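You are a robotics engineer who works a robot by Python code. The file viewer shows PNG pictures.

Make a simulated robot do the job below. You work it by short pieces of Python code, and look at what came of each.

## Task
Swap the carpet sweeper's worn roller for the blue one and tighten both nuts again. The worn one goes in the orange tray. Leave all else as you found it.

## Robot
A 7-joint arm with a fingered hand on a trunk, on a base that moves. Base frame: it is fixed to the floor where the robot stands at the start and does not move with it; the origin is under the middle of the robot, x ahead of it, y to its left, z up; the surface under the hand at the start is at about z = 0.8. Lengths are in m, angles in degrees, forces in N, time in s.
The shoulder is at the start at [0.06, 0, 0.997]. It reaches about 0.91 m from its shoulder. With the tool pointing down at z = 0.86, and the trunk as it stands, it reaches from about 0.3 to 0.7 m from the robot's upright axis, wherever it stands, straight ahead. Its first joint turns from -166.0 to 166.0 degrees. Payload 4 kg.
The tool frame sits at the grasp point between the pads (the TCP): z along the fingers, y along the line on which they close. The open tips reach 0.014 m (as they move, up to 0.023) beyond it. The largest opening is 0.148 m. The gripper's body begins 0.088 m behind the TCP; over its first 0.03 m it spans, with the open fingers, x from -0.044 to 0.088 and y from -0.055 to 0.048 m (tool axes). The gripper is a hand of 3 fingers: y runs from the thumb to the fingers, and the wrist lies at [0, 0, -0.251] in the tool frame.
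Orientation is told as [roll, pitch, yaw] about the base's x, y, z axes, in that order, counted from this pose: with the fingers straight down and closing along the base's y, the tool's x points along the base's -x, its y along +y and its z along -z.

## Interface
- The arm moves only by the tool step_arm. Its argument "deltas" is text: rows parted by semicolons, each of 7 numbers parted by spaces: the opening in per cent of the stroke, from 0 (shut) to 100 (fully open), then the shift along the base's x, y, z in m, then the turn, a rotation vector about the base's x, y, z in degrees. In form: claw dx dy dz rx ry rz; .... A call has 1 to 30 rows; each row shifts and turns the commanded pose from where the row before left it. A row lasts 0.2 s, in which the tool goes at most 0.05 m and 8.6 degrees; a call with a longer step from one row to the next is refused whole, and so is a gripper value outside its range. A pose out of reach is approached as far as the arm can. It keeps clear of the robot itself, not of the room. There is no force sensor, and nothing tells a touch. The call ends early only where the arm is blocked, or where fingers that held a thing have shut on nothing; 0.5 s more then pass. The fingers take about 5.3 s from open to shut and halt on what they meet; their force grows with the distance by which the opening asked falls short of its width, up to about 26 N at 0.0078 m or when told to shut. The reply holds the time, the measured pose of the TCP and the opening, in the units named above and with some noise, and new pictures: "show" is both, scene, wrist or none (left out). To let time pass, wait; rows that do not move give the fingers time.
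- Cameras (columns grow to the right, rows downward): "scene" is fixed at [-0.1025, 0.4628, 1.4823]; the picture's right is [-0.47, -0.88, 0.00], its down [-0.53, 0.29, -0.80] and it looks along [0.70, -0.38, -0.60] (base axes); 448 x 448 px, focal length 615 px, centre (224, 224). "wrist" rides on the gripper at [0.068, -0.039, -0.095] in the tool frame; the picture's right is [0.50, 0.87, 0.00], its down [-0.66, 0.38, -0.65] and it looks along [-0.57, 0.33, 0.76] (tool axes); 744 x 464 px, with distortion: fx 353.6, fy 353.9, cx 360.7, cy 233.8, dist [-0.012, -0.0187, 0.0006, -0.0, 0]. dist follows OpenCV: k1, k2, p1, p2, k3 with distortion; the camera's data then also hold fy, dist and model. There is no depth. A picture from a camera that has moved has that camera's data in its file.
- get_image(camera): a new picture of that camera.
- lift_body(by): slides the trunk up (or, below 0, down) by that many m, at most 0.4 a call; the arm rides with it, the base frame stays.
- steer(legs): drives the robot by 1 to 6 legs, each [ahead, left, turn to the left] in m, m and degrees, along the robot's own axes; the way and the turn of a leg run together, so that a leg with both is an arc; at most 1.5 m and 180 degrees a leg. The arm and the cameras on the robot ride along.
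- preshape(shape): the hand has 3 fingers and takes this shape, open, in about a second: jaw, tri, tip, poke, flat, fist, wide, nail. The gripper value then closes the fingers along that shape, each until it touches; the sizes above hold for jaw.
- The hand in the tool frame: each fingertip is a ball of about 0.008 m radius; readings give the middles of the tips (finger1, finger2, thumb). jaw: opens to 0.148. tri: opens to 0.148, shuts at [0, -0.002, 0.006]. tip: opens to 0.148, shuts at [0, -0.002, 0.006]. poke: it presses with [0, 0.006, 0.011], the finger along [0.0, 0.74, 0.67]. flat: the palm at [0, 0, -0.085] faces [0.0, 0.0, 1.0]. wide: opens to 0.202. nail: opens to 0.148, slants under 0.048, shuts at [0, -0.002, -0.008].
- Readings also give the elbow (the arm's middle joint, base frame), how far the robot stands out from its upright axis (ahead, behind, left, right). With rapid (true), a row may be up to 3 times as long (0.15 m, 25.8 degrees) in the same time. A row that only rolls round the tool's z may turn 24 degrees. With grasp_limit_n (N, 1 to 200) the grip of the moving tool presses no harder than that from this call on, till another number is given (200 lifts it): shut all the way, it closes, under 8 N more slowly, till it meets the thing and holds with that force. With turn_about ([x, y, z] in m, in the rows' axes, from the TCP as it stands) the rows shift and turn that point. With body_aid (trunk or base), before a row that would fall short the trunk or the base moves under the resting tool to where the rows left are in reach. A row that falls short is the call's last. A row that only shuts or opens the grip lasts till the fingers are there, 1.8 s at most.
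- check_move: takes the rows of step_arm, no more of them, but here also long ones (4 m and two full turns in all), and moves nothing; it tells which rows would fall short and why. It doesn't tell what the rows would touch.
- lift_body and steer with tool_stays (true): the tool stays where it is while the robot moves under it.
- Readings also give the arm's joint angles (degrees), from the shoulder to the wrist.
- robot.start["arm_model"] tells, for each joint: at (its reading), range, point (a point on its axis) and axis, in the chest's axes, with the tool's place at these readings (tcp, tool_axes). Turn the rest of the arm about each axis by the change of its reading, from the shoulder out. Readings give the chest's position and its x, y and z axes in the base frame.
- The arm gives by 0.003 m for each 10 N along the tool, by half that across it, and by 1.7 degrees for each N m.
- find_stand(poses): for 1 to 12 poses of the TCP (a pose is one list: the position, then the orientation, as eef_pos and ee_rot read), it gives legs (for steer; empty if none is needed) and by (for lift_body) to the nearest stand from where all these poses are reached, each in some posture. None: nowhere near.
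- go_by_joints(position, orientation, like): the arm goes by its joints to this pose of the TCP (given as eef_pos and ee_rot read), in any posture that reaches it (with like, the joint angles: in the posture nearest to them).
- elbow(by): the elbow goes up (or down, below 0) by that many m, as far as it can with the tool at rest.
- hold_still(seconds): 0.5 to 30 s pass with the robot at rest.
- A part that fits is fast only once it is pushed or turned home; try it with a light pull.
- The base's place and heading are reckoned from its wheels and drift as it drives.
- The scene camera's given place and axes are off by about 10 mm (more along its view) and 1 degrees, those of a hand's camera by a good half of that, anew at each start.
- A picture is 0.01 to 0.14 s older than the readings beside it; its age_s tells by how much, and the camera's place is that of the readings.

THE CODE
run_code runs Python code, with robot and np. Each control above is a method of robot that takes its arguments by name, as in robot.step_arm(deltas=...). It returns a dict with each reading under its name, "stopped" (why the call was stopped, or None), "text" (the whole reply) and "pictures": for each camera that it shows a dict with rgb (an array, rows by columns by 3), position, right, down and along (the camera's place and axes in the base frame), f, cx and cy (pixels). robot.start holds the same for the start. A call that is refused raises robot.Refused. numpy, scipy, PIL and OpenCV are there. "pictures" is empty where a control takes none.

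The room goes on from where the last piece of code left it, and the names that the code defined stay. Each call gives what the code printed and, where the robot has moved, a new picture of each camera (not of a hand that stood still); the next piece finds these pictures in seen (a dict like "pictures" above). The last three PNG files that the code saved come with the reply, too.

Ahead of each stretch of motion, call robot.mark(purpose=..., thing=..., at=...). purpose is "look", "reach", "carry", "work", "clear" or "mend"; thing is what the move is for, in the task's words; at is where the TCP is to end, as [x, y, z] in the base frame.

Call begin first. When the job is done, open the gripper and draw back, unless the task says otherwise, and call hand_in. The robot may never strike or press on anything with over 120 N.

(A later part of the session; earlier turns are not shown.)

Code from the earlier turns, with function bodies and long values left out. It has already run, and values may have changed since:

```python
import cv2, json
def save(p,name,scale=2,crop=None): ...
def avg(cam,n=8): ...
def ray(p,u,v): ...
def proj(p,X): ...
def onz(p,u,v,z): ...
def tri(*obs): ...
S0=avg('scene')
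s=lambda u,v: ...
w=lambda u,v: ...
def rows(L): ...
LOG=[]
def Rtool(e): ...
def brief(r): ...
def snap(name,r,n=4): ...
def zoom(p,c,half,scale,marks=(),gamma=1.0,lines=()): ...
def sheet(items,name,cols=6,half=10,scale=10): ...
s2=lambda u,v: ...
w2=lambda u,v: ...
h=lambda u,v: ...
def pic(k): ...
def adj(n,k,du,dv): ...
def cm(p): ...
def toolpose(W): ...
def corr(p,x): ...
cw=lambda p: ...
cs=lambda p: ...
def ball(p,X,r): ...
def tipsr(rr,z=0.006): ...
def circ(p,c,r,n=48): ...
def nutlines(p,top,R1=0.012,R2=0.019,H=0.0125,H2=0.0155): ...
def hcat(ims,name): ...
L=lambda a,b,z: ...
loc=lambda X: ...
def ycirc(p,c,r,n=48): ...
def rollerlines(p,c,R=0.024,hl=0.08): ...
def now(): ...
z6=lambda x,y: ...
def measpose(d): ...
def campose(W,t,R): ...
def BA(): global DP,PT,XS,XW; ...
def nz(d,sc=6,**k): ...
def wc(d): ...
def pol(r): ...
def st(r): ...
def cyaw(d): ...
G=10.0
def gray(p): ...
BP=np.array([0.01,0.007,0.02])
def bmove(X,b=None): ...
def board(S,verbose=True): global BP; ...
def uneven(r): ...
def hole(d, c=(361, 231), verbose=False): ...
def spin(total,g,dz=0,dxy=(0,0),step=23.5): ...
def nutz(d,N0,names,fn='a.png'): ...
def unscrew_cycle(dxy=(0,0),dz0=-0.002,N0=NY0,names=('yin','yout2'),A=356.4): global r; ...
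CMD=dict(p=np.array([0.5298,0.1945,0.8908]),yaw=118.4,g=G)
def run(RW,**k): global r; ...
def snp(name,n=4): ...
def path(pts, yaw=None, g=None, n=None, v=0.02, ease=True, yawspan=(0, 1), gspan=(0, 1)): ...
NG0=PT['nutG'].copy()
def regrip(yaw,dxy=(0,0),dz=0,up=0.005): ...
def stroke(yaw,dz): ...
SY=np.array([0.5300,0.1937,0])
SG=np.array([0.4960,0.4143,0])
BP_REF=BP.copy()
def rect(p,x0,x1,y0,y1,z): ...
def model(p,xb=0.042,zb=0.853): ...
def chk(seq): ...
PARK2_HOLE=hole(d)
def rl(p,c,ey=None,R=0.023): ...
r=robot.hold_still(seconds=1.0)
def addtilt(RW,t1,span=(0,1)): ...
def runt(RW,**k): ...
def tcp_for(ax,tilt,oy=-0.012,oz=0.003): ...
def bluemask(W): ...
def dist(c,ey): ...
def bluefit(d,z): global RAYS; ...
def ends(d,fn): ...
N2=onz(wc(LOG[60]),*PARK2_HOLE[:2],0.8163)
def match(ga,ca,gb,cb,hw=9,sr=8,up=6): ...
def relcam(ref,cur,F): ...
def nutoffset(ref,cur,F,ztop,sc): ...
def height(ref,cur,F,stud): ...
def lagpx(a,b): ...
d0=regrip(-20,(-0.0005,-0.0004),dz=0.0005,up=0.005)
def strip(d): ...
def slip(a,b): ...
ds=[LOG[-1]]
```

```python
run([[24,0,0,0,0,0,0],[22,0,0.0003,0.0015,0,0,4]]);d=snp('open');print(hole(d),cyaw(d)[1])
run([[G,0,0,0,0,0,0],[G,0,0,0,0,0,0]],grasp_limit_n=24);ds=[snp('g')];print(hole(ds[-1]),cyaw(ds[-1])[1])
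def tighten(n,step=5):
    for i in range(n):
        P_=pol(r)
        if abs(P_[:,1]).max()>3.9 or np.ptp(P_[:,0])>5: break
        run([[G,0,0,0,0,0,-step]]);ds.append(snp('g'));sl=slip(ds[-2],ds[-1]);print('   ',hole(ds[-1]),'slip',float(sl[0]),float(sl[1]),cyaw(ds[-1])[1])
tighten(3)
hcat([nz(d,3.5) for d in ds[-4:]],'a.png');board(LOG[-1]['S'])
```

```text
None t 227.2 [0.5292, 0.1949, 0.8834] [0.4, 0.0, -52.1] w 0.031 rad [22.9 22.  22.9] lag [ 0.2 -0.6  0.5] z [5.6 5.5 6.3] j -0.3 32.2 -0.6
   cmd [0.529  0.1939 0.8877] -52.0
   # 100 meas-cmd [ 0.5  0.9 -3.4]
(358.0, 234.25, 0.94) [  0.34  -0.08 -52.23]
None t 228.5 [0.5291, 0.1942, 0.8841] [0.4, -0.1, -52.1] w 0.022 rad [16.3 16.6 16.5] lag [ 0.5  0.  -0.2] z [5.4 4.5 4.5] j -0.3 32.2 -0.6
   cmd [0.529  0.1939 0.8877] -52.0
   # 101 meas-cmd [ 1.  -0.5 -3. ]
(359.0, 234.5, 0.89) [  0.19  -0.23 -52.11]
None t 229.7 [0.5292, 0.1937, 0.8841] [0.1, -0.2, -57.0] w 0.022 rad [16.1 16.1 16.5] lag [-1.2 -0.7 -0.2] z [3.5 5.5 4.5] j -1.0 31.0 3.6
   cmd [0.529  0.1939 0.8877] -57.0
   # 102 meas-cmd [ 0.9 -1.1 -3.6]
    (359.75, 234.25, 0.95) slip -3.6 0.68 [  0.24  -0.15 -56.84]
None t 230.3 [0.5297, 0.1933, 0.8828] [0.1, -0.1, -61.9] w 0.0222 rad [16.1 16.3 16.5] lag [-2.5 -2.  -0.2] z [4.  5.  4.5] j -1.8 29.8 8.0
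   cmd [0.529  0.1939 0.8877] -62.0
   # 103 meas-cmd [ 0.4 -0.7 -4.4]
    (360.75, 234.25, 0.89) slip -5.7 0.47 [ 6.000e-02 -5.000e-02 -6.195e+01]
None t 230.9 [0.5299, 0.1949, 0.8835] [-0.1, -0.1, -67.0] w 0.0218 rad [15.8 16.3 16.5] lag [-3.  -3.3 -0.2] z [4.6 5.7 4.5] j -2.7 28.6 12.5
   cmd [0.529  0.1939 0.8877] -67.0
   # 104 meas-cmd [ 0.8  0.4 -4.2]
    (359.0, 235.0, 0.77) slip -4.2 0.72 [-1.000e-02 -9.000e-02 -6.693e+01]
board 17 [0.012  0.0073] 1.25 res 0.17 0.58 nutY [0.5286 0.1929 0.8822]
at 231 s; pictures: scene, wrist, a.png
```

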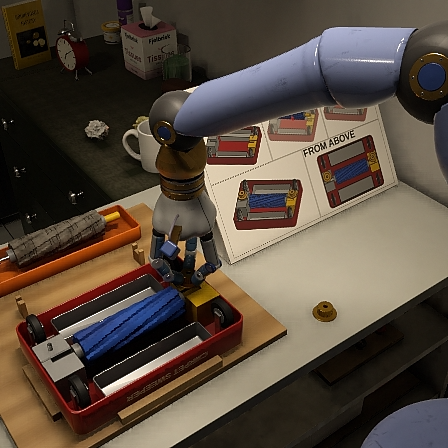

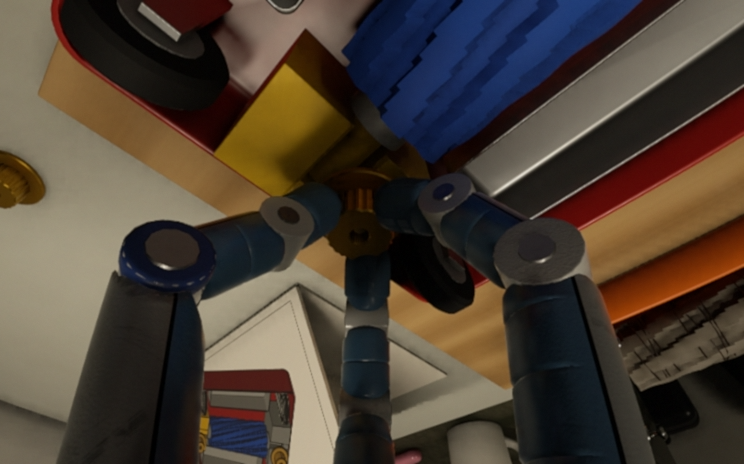

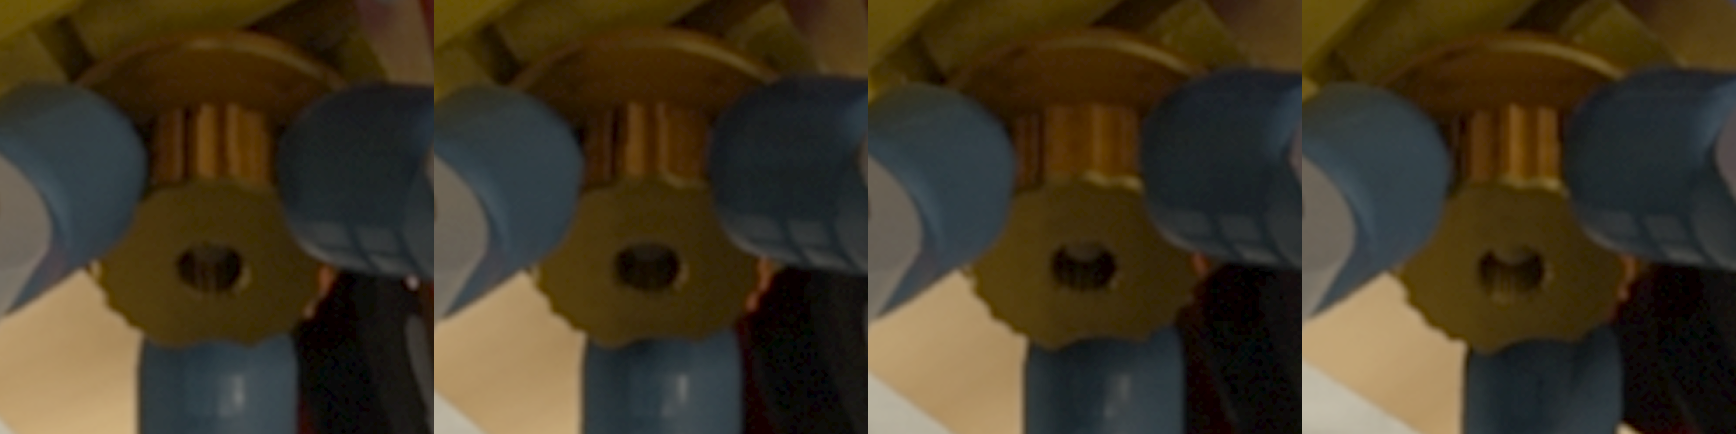

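```python
CMD['p'][2]-=0.0034
run([[24,0,0,0,0,0,0],[22,0,0,0,0,0,6]]);d=snp('open');print(hole(d),cyaw(d)[1])
run([[G,0,0,0,0,0,0],[G,0,0,-0.002,0,0,0],[G,0,0,-0.002,0,0,0],[G,0,0,-0.002,0,0,0]],grasp_limit_n=8);ds=[snp('g')];print(hole(ds[-1]),cyaw(ds[-1])[1])
tighten(3)
hcat([nz(d,3.5) for d in ds[-4:]],'a.png');board(LOG[-1]['S'])
```

```text
None t 233.2 [0.5302, 0.1935, 0.8855] [-0.1, -0.1, -61.4] w 0.0319 rad [24.3 24.4 23.8] lag [-0.2  0.3 -0.4] z [6.6 6.4 5.4] j -1.9 29.8 7.3
   cmd [0.529  0.1939 0.8843] -61.0
   # 105 meas-cmd [ 1.1 -0.7  0.7]
(359.75, 232.75, 0.94) [  0.08  -0.19 -61.42]
None t 234.8 [0.5286, 0.1931, 0.8827] [-0.1, -0.1, -61.4] w 0.023 rad [17.3 18.3 17.5] lag [-0.9 -0.9 -0.5] z [5.1 5.1 4.8] j -2.0 29.7 7.4
   cmd [0.529  0.1939 0.8783] -61.0
   # 106 meas-cmd [ 0.1 -0.7  5. ]
(360.5, 235.5, 0.94) [-1.000e-02 -1.000e-01 -6.135e+01]
None t 235.4 [0.529, 0.1933, 0.8822] [0.1, -0.1, -66.0] w 0.0232 rad [17.2 18.3 17.6] lag [-1.8 -0.9 -0.1] z [3.9 5.1 5.1] j -2.8 28.5 11.5
   cmd [0.529  0.1939 0.8783] -66.0
   # 107 meas-cmd [ 0.4 -0.4  4.7]
    (359.75, 235.75, 0.76) slip -4.4 0.57 [  0.11  -0.22 -65.82]
None t 236.0 [0.5306, 0.1929, 0.883] [0.5, -0.3, -71.0] w 0.0236 rad [17.  18.4 17.6] lag [-3.4 -1.4 -0.1] z [4.3 3.3 5.1] j -3.6 27.3 16.0
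   cmd [0.529  0.1939 0.8783] -71.0
   # 108 meas-cmd [ 1.1 -0.5  5.5]
    (359.25, 235.75, 0.67) slip -5.3 0.71 [  0.41  -0.28 -70.94]
None t 236.6 [0.5308, 0.1934, 0.883] [0.6, -0.2, -75.9] w 0.0239 rad [16.  17.6 17.6] lag [-1.4 -1.1 -0.1] z [4.1 5.4 5.1] j -4.3 26.2 20.4
   cmd [0.529  0.1939 0.8783] -76.0
   # 109 meas-cmd [ 1.4 -0.5  5. ]
    (358.0, 236.25, 0.7) slip -5.1 0.65 [ 5.900e-01  1.000e-02 -7.599e+01]
board 17 [0.012  0.0073] 1.25 res 0.13 0.62 nutY [0.5287 0.1929 0.8822]
at 237 s; pictures: scene, wrist, a.png
```

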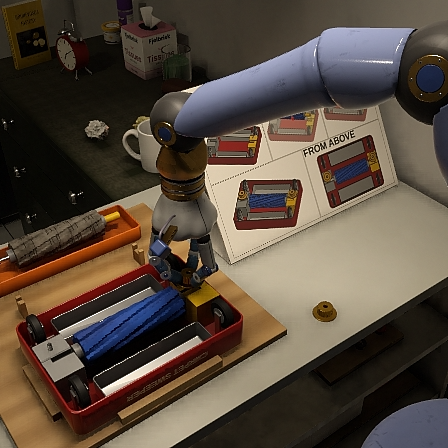

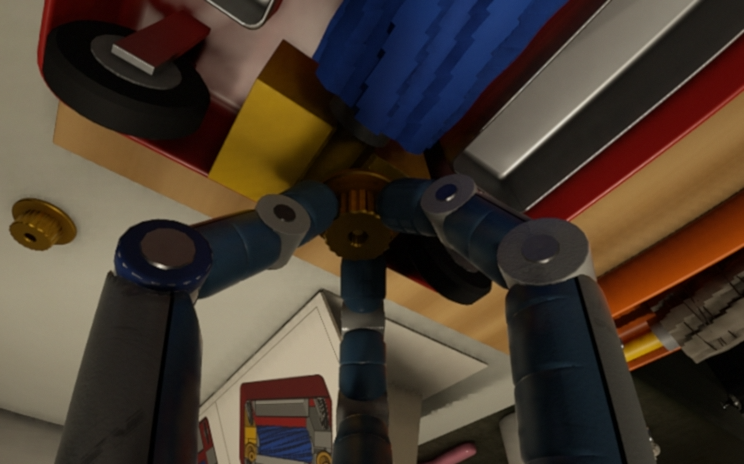

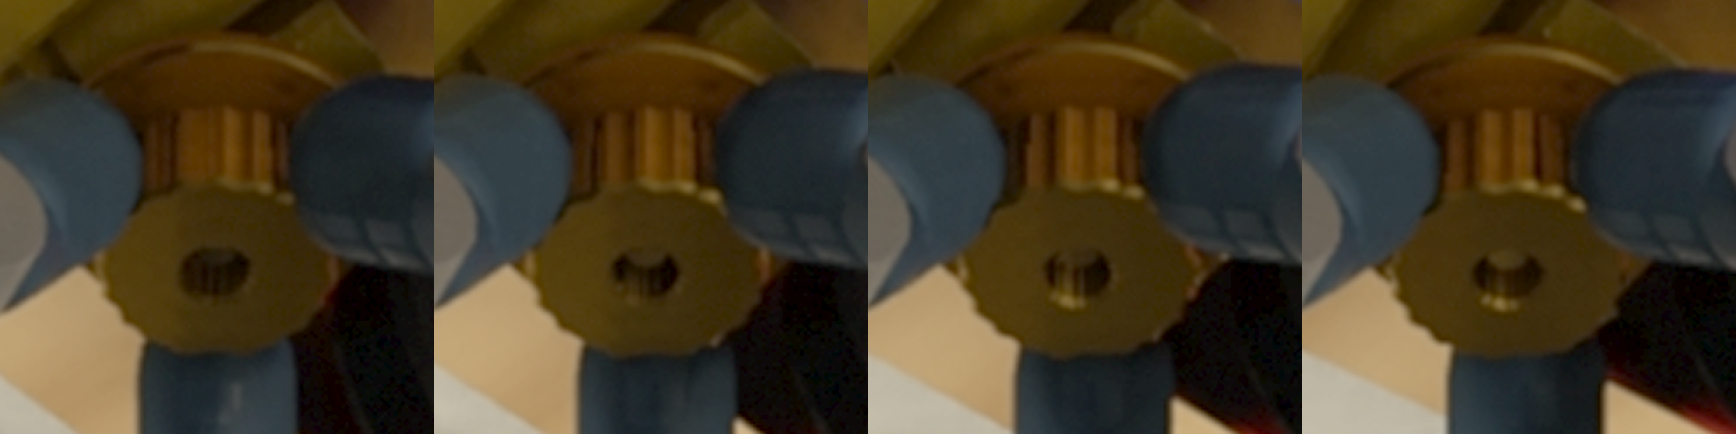

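```python
run([[G,0,0,0,0,0,0]],grasp_limit_n=24);ds=[snp('g')];print(hole(ds[-1]),cyaw(ds[-1])[1])
tighten(2)
hcat([nz(d,4.5) for d in ds[-3:]],'a.png');board(LOG[-1]['S'])
```

```text
None t 237.3 [0.5304, 0.1933, 0.8825] [0.3, 0.0, -75.9] w 0.0239 rad [16.  16.5 17.6] lag [-0.9 -0.6 -0.1] z [4.2 4.4 5.1] j -4.4 26.1 20.5
   cmd [0.529  0.1939 0.8783] -76.0
   # 110 meas-cmd [ 1.3 -0.4  4.1]
(358.75, 236.75, 0.66) [  0.25  -0.23 -75.94]
None t 238.0 [0.5307, 0.1925, 0.8825] [0.2, -0.2, -80.2] w 0.0234 rad [16.1 16.3 17.6] lag [-2.4 -0.3 -0.1] z [3.7 4.1 5.1] j -5.1 25.0 24.3
   cmd [0.529  0.1939 0.8783] -81.0
   # 111 meas-cmd [ 1.8 -0.9  4.2]
    (359.75, 236.0, 0.68) slip -4.6 0.76 [  0.18  -0.29 -80.23]
None t 238.6 [0.5306, 0.1925, 0.8826] [-0.2, -0.1, -85.3] w 0.0238 rad [14.8 16.  17.6] lag [-3.4 -1.4 -0.1] z [5.1 3.  5.1] j -5.8 23.9 28.6
   cmd [0.529  0.1939 0.8783] -86.0
   # 112 meas-cmd [ 1.3 -0.7  4. ]
    (360.0, 236.5, 0.67) slip -3.6 0.75 [-1.70e-01 -4.00e-02 -8.53e+01]
board 17 [0.0121 0.0073] 1.26 res 0.13 0.66 nutY [0.5287 0.193  0.8822]
at 239 s; pictures: scene, wrist, a.png
```

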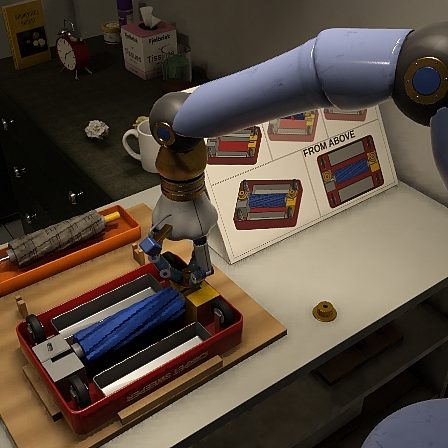

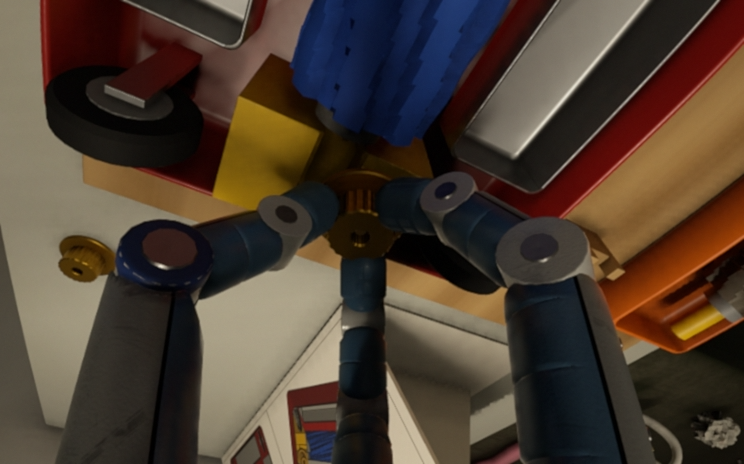

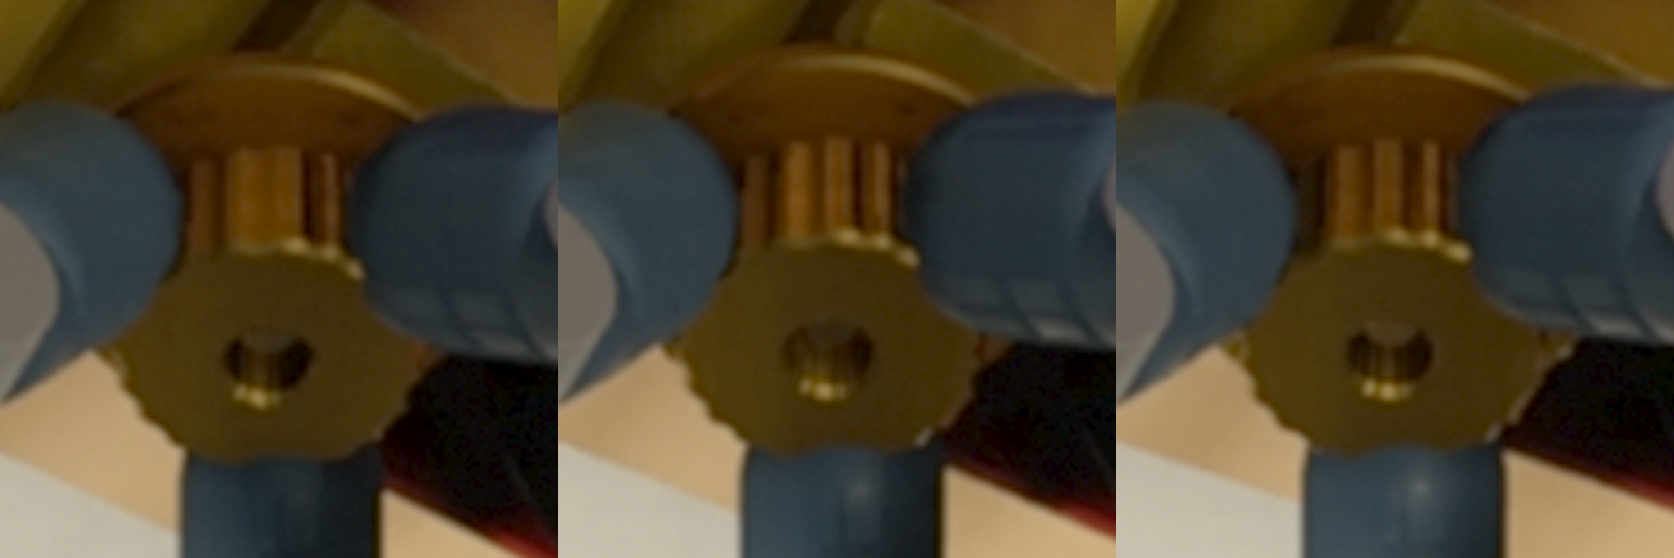

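```python
robot.mark(purpose='clear',thing='nut on the yellow block',at=[0.53,0.1935,0.905])
run([[16,0,0,0.003,0,0,0],[24,0,0,0.003,0,0,0],[24,0,0,0,0,0,0]])
if pol(r)[:,0].min()>22:
    run([[24,0,0,0.008,0,0,0],[24,0,0,0.012,0,0,0]])
    d=snp('doneY');board(d['S']);p=wc(d)
    X=np.array([*(SY[:2]+BP[:2]-BP_REF[:2]),0.8822])
    zoom(p,(362,195),(110,90),6,gamma=0.6,lines=nutlines(p,X,R1=0.0117,R2=0.0185,H=0.0125,H2=0.0155)).save('a.png')
    CMD['p']=measpose(d)[0]
    robot.mark(purpose='reach',thing='nut for the grey block',at=[N2[0],N2[1],0.819])
    run(path([[0.525,0.185,0.93],[N2[0],N2[1],0.93],[N2[0],N2[1],0.88],[N2[0],N2[1],0.836]],yaw=20,g=24,n=13))
    d=snp('overN2');board(d['S']);p=wc(d);c=proj(p,N2)[0];hc=hole(d,c);X=onz(p,*hc[:2],0.8163);print(c,hc,X,X-measpose(d)[0],tri((p,*hc[:2]),(wc(LOG[60]),*PARK2_HOLE[:2])))
    hcat([zoom(S0,(197,288),25,14,gamma=0.7),zoom(d['S'],(189,283),25,14,gamma=0.7)],'b.png')
```

```text
None t 239.6 [0.5296, 0.1939, 0.8843] [-0.1, 0.0, -86.1] w 0.0343 rad [23.7 23.5 23.5] lag [-2.4  0.7 -0.4] z [5.5 4.5 5.2] j -5.9 23.8 29.2
   cmd [0.529  0.1939 0.8843] -86.0
None t 240.4 [0.5303, 0.1923, 0.9056] [-0.1, 0.0, -86.1] w 0.0347 rad [25.3 24.8 25.5] lag [-0.8  0.  -0.6] z [5.7 5.4 5.7] j -5.7 24.1 28.6
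   cmd [0.529  0.1939 0.9043] -86.0
   # 113 meas-cmd [ 1.7 -0.6  1.5]
board 17 [0.0121 0.0074] 1.26 res 0.14 0.64 nutY [0.5287 0.193  0.8822]
None t 243.4 [0.424, 0.0133, 0.8347] [0.1, 0.2, 19.8] w 0.0347 rad [25.3 24.8 25.5] lag [-0.8  0.  -0.6] z [5.7 5.4 5.7] j 32.8 39.8 -90.0
   cmd [0.424  0.0116 0.836 ] 20.0
   # 114 meas-cmd [ 0.3  2.1 -1.1]
board 17 [0.0121 0.0073] 1.28 res 0.16 0.62 nutY [0.5287 0.193  0.8822]
[356.68852219 202.61280508] (np.float64(356.43852218691), np.float64(205.36280508204388), 0.94) [0.42494281 0.0125426  0.8163    ] [ 0.00063763 -0.00118724 -0.01859731] (array([0.4249, 0.0124, 0.8156]), [0.0005, 0.0005])
at 243 s; pictures: scene, wrist, a.png, b.png
```

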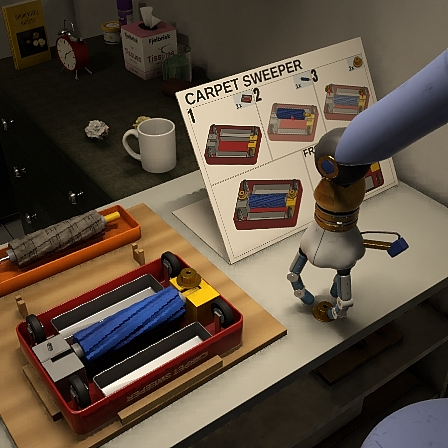

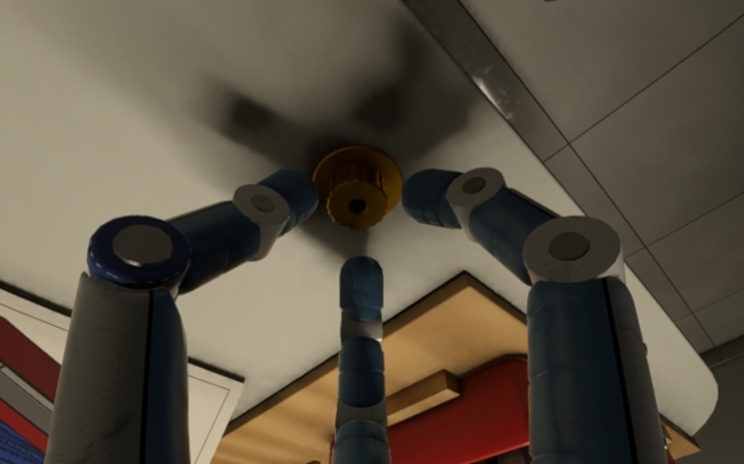

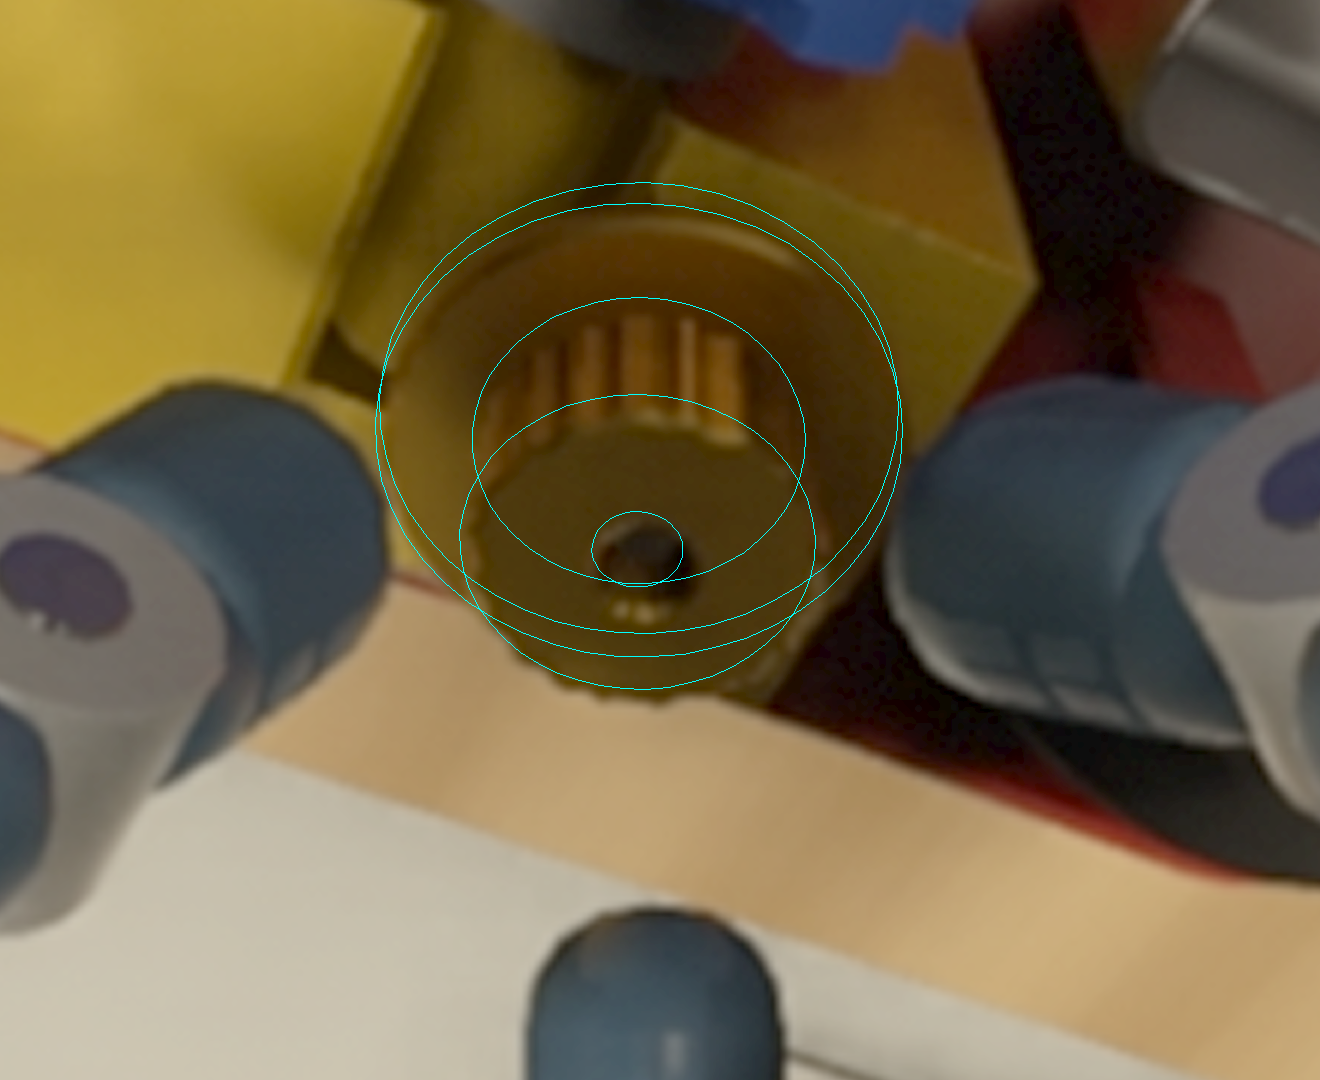

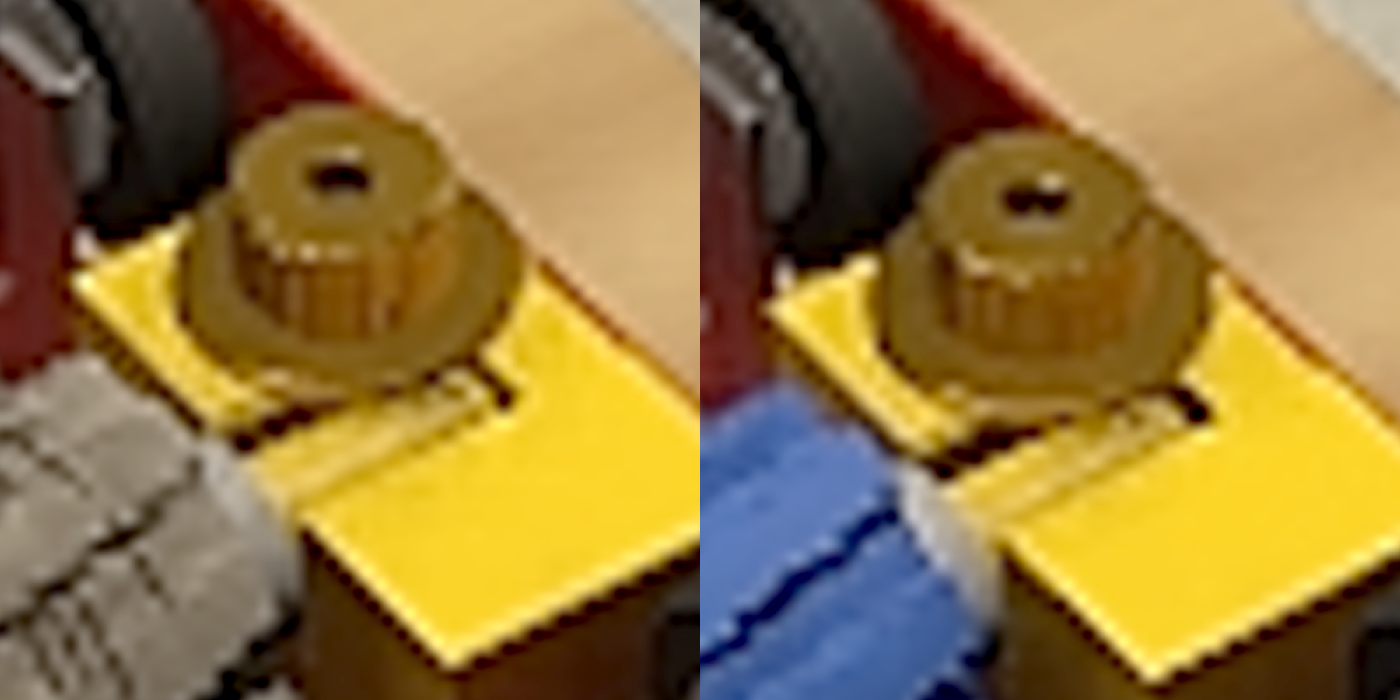

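```python
run([[22,0.0006,-0.0012,-0.007,0,0,0],[22,0,0,-0.006,0,0,0],[22,0,0,-0.003,0,0,0]])
d=snp('atN2');print(hole(d))
run([[G,0,0,0,0,0,0],[G,0,0,0,0,0,0]],grasp_limit_n=7)
d=snp('gripN2');hc=hole(d);print(hc)
CMD['p']+=np.array([0,1.0,-1.0])/1000
SG2=SG+(bmove(NG0)-bmove(NG0,BP_REF));print(SG2)
if not uneven(r) and hc[2]>0.8:
    robot.mark(purpose='carry',thing='nut for the grey block',at=[SG2[0],SG2[1],0.889])
    run([[G,0,0,0.003,0,0,0],[G,0,0,0.007,0,0,0]]);d=snp('g');hc2=hole(d);print(hc2)
    if abs(hc2[1]-hc[1])<2.5 and pol(r)[:,0].mean()<19:
        run(path([CMD['p']+[0,0,0.11],[0.445,0.12,0.94],[0.49,0.38,0.94],SG2+[0,0,0.93],SG2+[0,0,0.900]],yaw=140,n=18));d=snp('hovG',8);board(d['S']);print(hole(d))
        p=wc(d);zoom(p,(380,210),(130,110),6,gamma=0.6,lines=model(p)[0:1]).save('a.png')
```

```text
None t 244.3 [0.4243, 0.0114, 0.8186] [0.0, 0.1, 19.7] w 0.0314 rad [23.9 23.8 24.7] lag [-0.4 -0.4  0.2] z [6.1 6.1 6.5] j 31.5 38.1 -88.1
   cmd [0.4246 0.0104 0.82  ] 20.0
   # 115 meas-cmd [-0.3  1.2 -1.3]
(360.75, 234.0, 0.97)
None t 245.5 [0.424, 0.0114, 0.8186] [0.0, 0.1, 19.7] w 0.0202 rad [18.6 17.5 17.3] lag [-0.4 -0.1 -0.2] z [5.6 6.7 6.2] j 31.5 38.1 -88.1
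   cmd [0.4246 0.0104 0.82  ] 20.0
   # 116 meas-cmd [-0.6  1.3 -1.3]
(362.0, 234.25, 0.97)
[0.49609291 0.4144569  0.        ]
None t 246.4 [0.4238, 0.0119, 0.8283] [0.0, 0.1, 19.6] w 0.0197 rad [18.3 18.8 17.3] lag [ 0.9  0.  -0.2] z [4.9 6.9 6.2] j 32.5 39.2 -89.4
   cmd [0.4246 0.0114 0.829 ] 20.0
   # 117 meas-cmd [-0.4  0.6  0.2]
(361.75, 234.25, 0.96)
None t 250.6 [0.4964, 0.4154, 0.9001] [0.1, -0.1, 140.0] w 0.0198 rad [18.3 16.7 16.3] lag [ 0.9  0.1 -0.3] z [4.9 6.  6. ] j -21.1 56.0 -166.5
   cmd [0.4961 0.4145 0.9   ] 140.0
   # 118 meas-cmd [-0.8  0.6  0.7]
board 13 [0.012  0.0071] 1.24 res 0.17 0.72 nutY [0.5286 0.1927 0.8822]
(362.0, 234.5, 0.97)
at 251 s; pictures: scene, wrist, a.png
```

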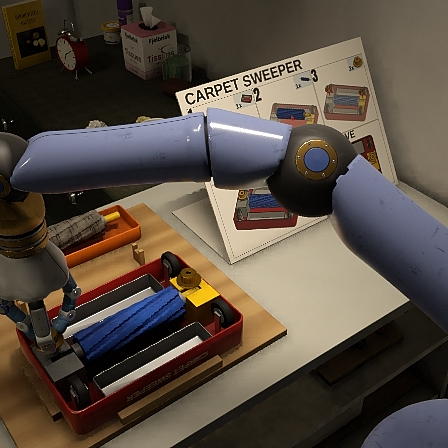

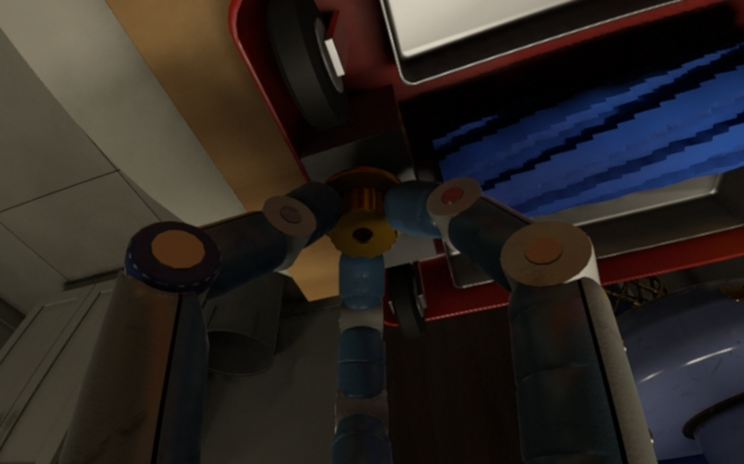

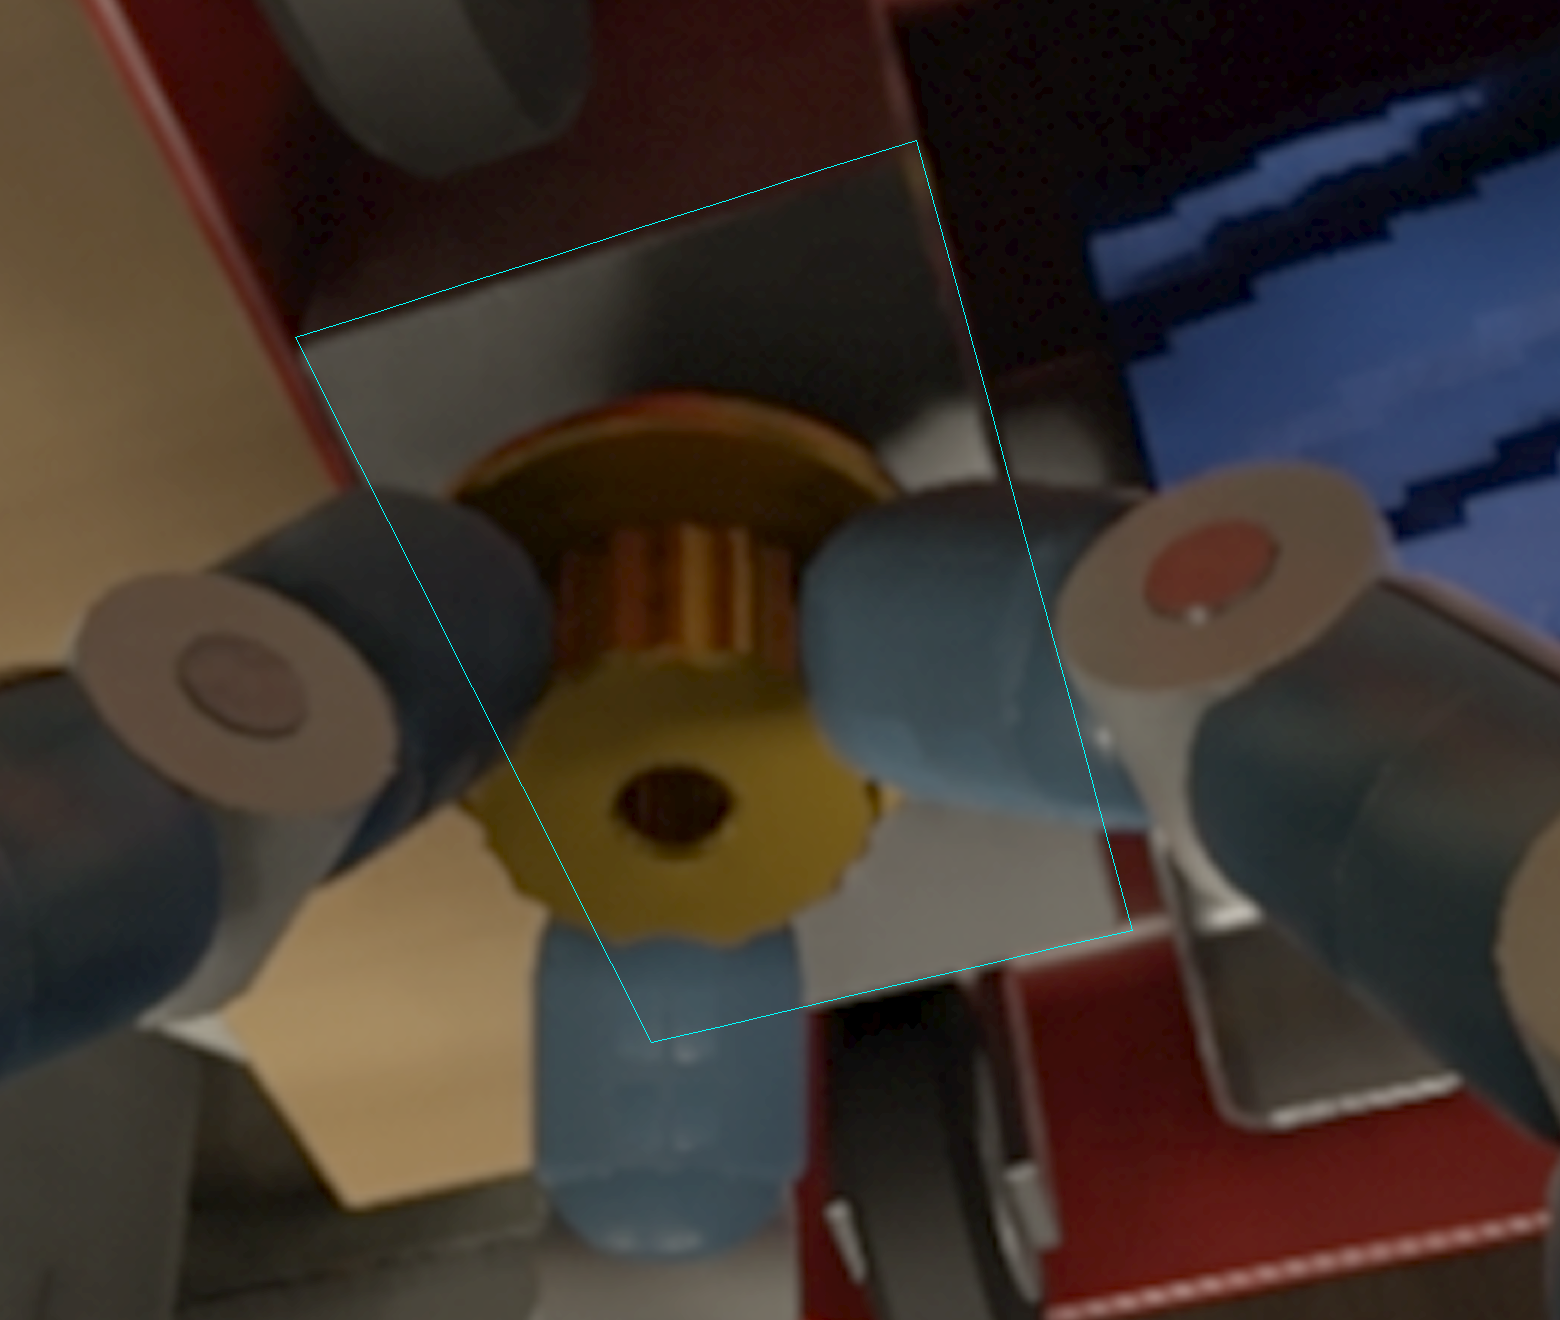

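```python
refG=LOG[52]
FG=[((410,91),0.846),((340,86),0.868),((328,52),0.868),((426,329),0.868),((463,301),0.846),((440,274),0.8664),((299,174),0.8664),((393,95),0.815),((307,313),0.811),((417,338),0.862),((409,61),0.816),((222,20),0.862),((455,268),0.816)]
paG,pb=nutoffset(refG,LOG[118],FG,0.8851,None)
STUDG=onz(paG,*hole(refG)[:2],0.8851)
for k in (41,48,50,52,53,54,55): print(k,end=' ');height(refG,LOG[k],FG,STUDG)
hcat([zoom(x['S'],(45,340),24,12,gamma=0.6) for x in (refG,LOG[118])],'a.png')
hcat([nz(x,6) for x in (refG,LOG[118])],'b.png')
```

```text
12 res 0.2
cam shift [-0.24 -0.27 12.28]
0 [-1.77 -0.73 12.28]
0.0007 [-1.17 -0.83 12.98]
0.0014 [-0.57 -0.93 13.68]
finger [3.2 1.8]
finger [2.  0.5]
finger [ 1.7 -0.2]
41 9 res 0.32
   nut top 0.88205 du -0.3
48 11 res 0.31
   nut top 0.88365 du 0.8
50 13 res 0.07
   nut top 0.8843 du 0.0
52 13 res 0.0
   nut top 0.8851 du 0.0
53 11 res 0.42
   nut top 0.88455 du -0.5
54 13 res 0.22
   nut top 0.88605 du -0.5
55 13 res 0.24
   nut top 0.88575 du -0.3
at 251 s; pictures: a.png, b.png
```

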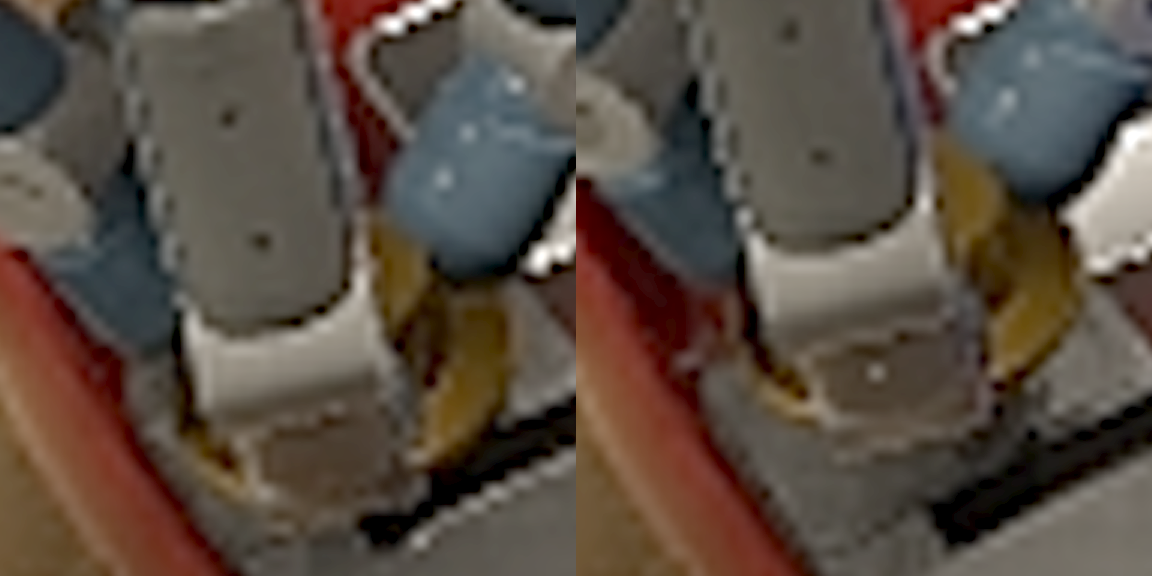

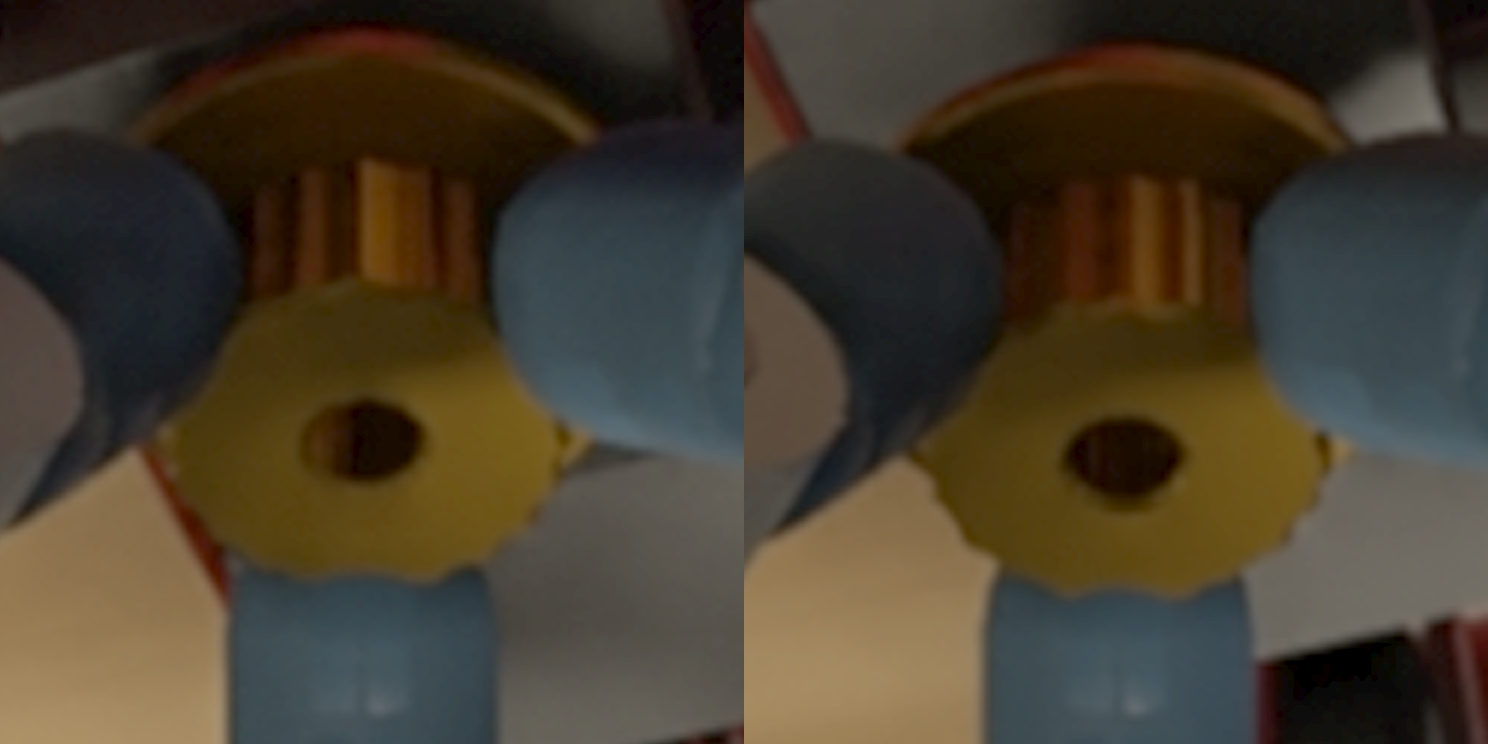

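```python
run([[G,0.0006,0.0008,-0.002,0,0,0],[G,0,0,-0.0025,0,0,0]])
d=snp('g');print(hole(d));paG,pb=nutoffset(refG,d,FG,0.8851,None)
off=onz(pb,*hole(d)[:2],0.8851+pb['position'][2]-paG['position'][2]+0.0012)-STUDG;print(off)
if np.linalg.norm(off[:2])<0.0008:
    dz=-(0.8851+off[2]-0.8862+0.0006)
    run([[G,-off[0]*.6,-off[1]*.6,dz/6,0,0,0],[G,0,0,dz/4,0,0,0],[G,0,0,dz/3,0,0,0],[G,0,0,dz/4,0,0,0]])
    d=snp('g');print(hole(d));nutoffset(refG,d,FG,0.8851,None);height(refG,d,FG,STUDG)
hcat([zoom(x['S'],(45,340),24,11,gamma=0.6) for x in (refG,LOG[-2],LOG[-1])],'a.png')
hcat([nz(x,4.5) for x in (refG,LOG[-2],LOG[-1])],'b.png')
```

```text
None t 251.2 [0.4967, 0.4138, 0.8959] [0.1, -0.1, 139.9] w 0.0198 rad [18.3 16.7 16.3] lag [ 0.9  0.1 -0.3] z [4.9 6.  6. ] j -21.1 55.8 -166.3
   cmd [0.4967 0.4153 0.8955] 140.0
   # 119 meas-cmd [-0.7 -0.5  0.7]
(362.0, 234.25, 0.97)
13 res 0.15
cam shift [0.26 0.05 7.63]
0 [-1.21 -0.24  7.63]
0.0007 [-0.61 -0.34  8.33]
0.0014 [-0.01 -0.44  9.03]
finger [3.2 1.7]
finger [2.3 0.3]
finger [ 1.5 -0.2]
[-0.00018396 -0.00041112  0.00882923]
None t 252.3 [0.4958, 0.4145, 0.8889] [0.1, -0.1, 139.9] w 0.0197 rad [18.4 16.7 16.6] lag [0.2 0.1 0.5] z [5.  6.  6.2] j -20.9 55.5 -166.0
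   cmd [0.4968 0.4155 0.8872] 140.0
   # 120 meas-cmd [-0.7  0.   1.3]
(361.75, 233.75, 0.96)
13 res 0.08
cam shift [0.27 0.29 0.21]
0 [-0.8   0.1   0.21]
0.0007 [-0.2  -0.    0.91]
0.0014 [ 0.4  -0.11  1.61]
finger [3.  1.2]
finger [1.7 0. ]
finger [ 1.3 -0.5]
13 res 0.08
   nut top 0.88625 du 0.1
at 252 s; pictures: scene, wrist, a.png, b.png
```

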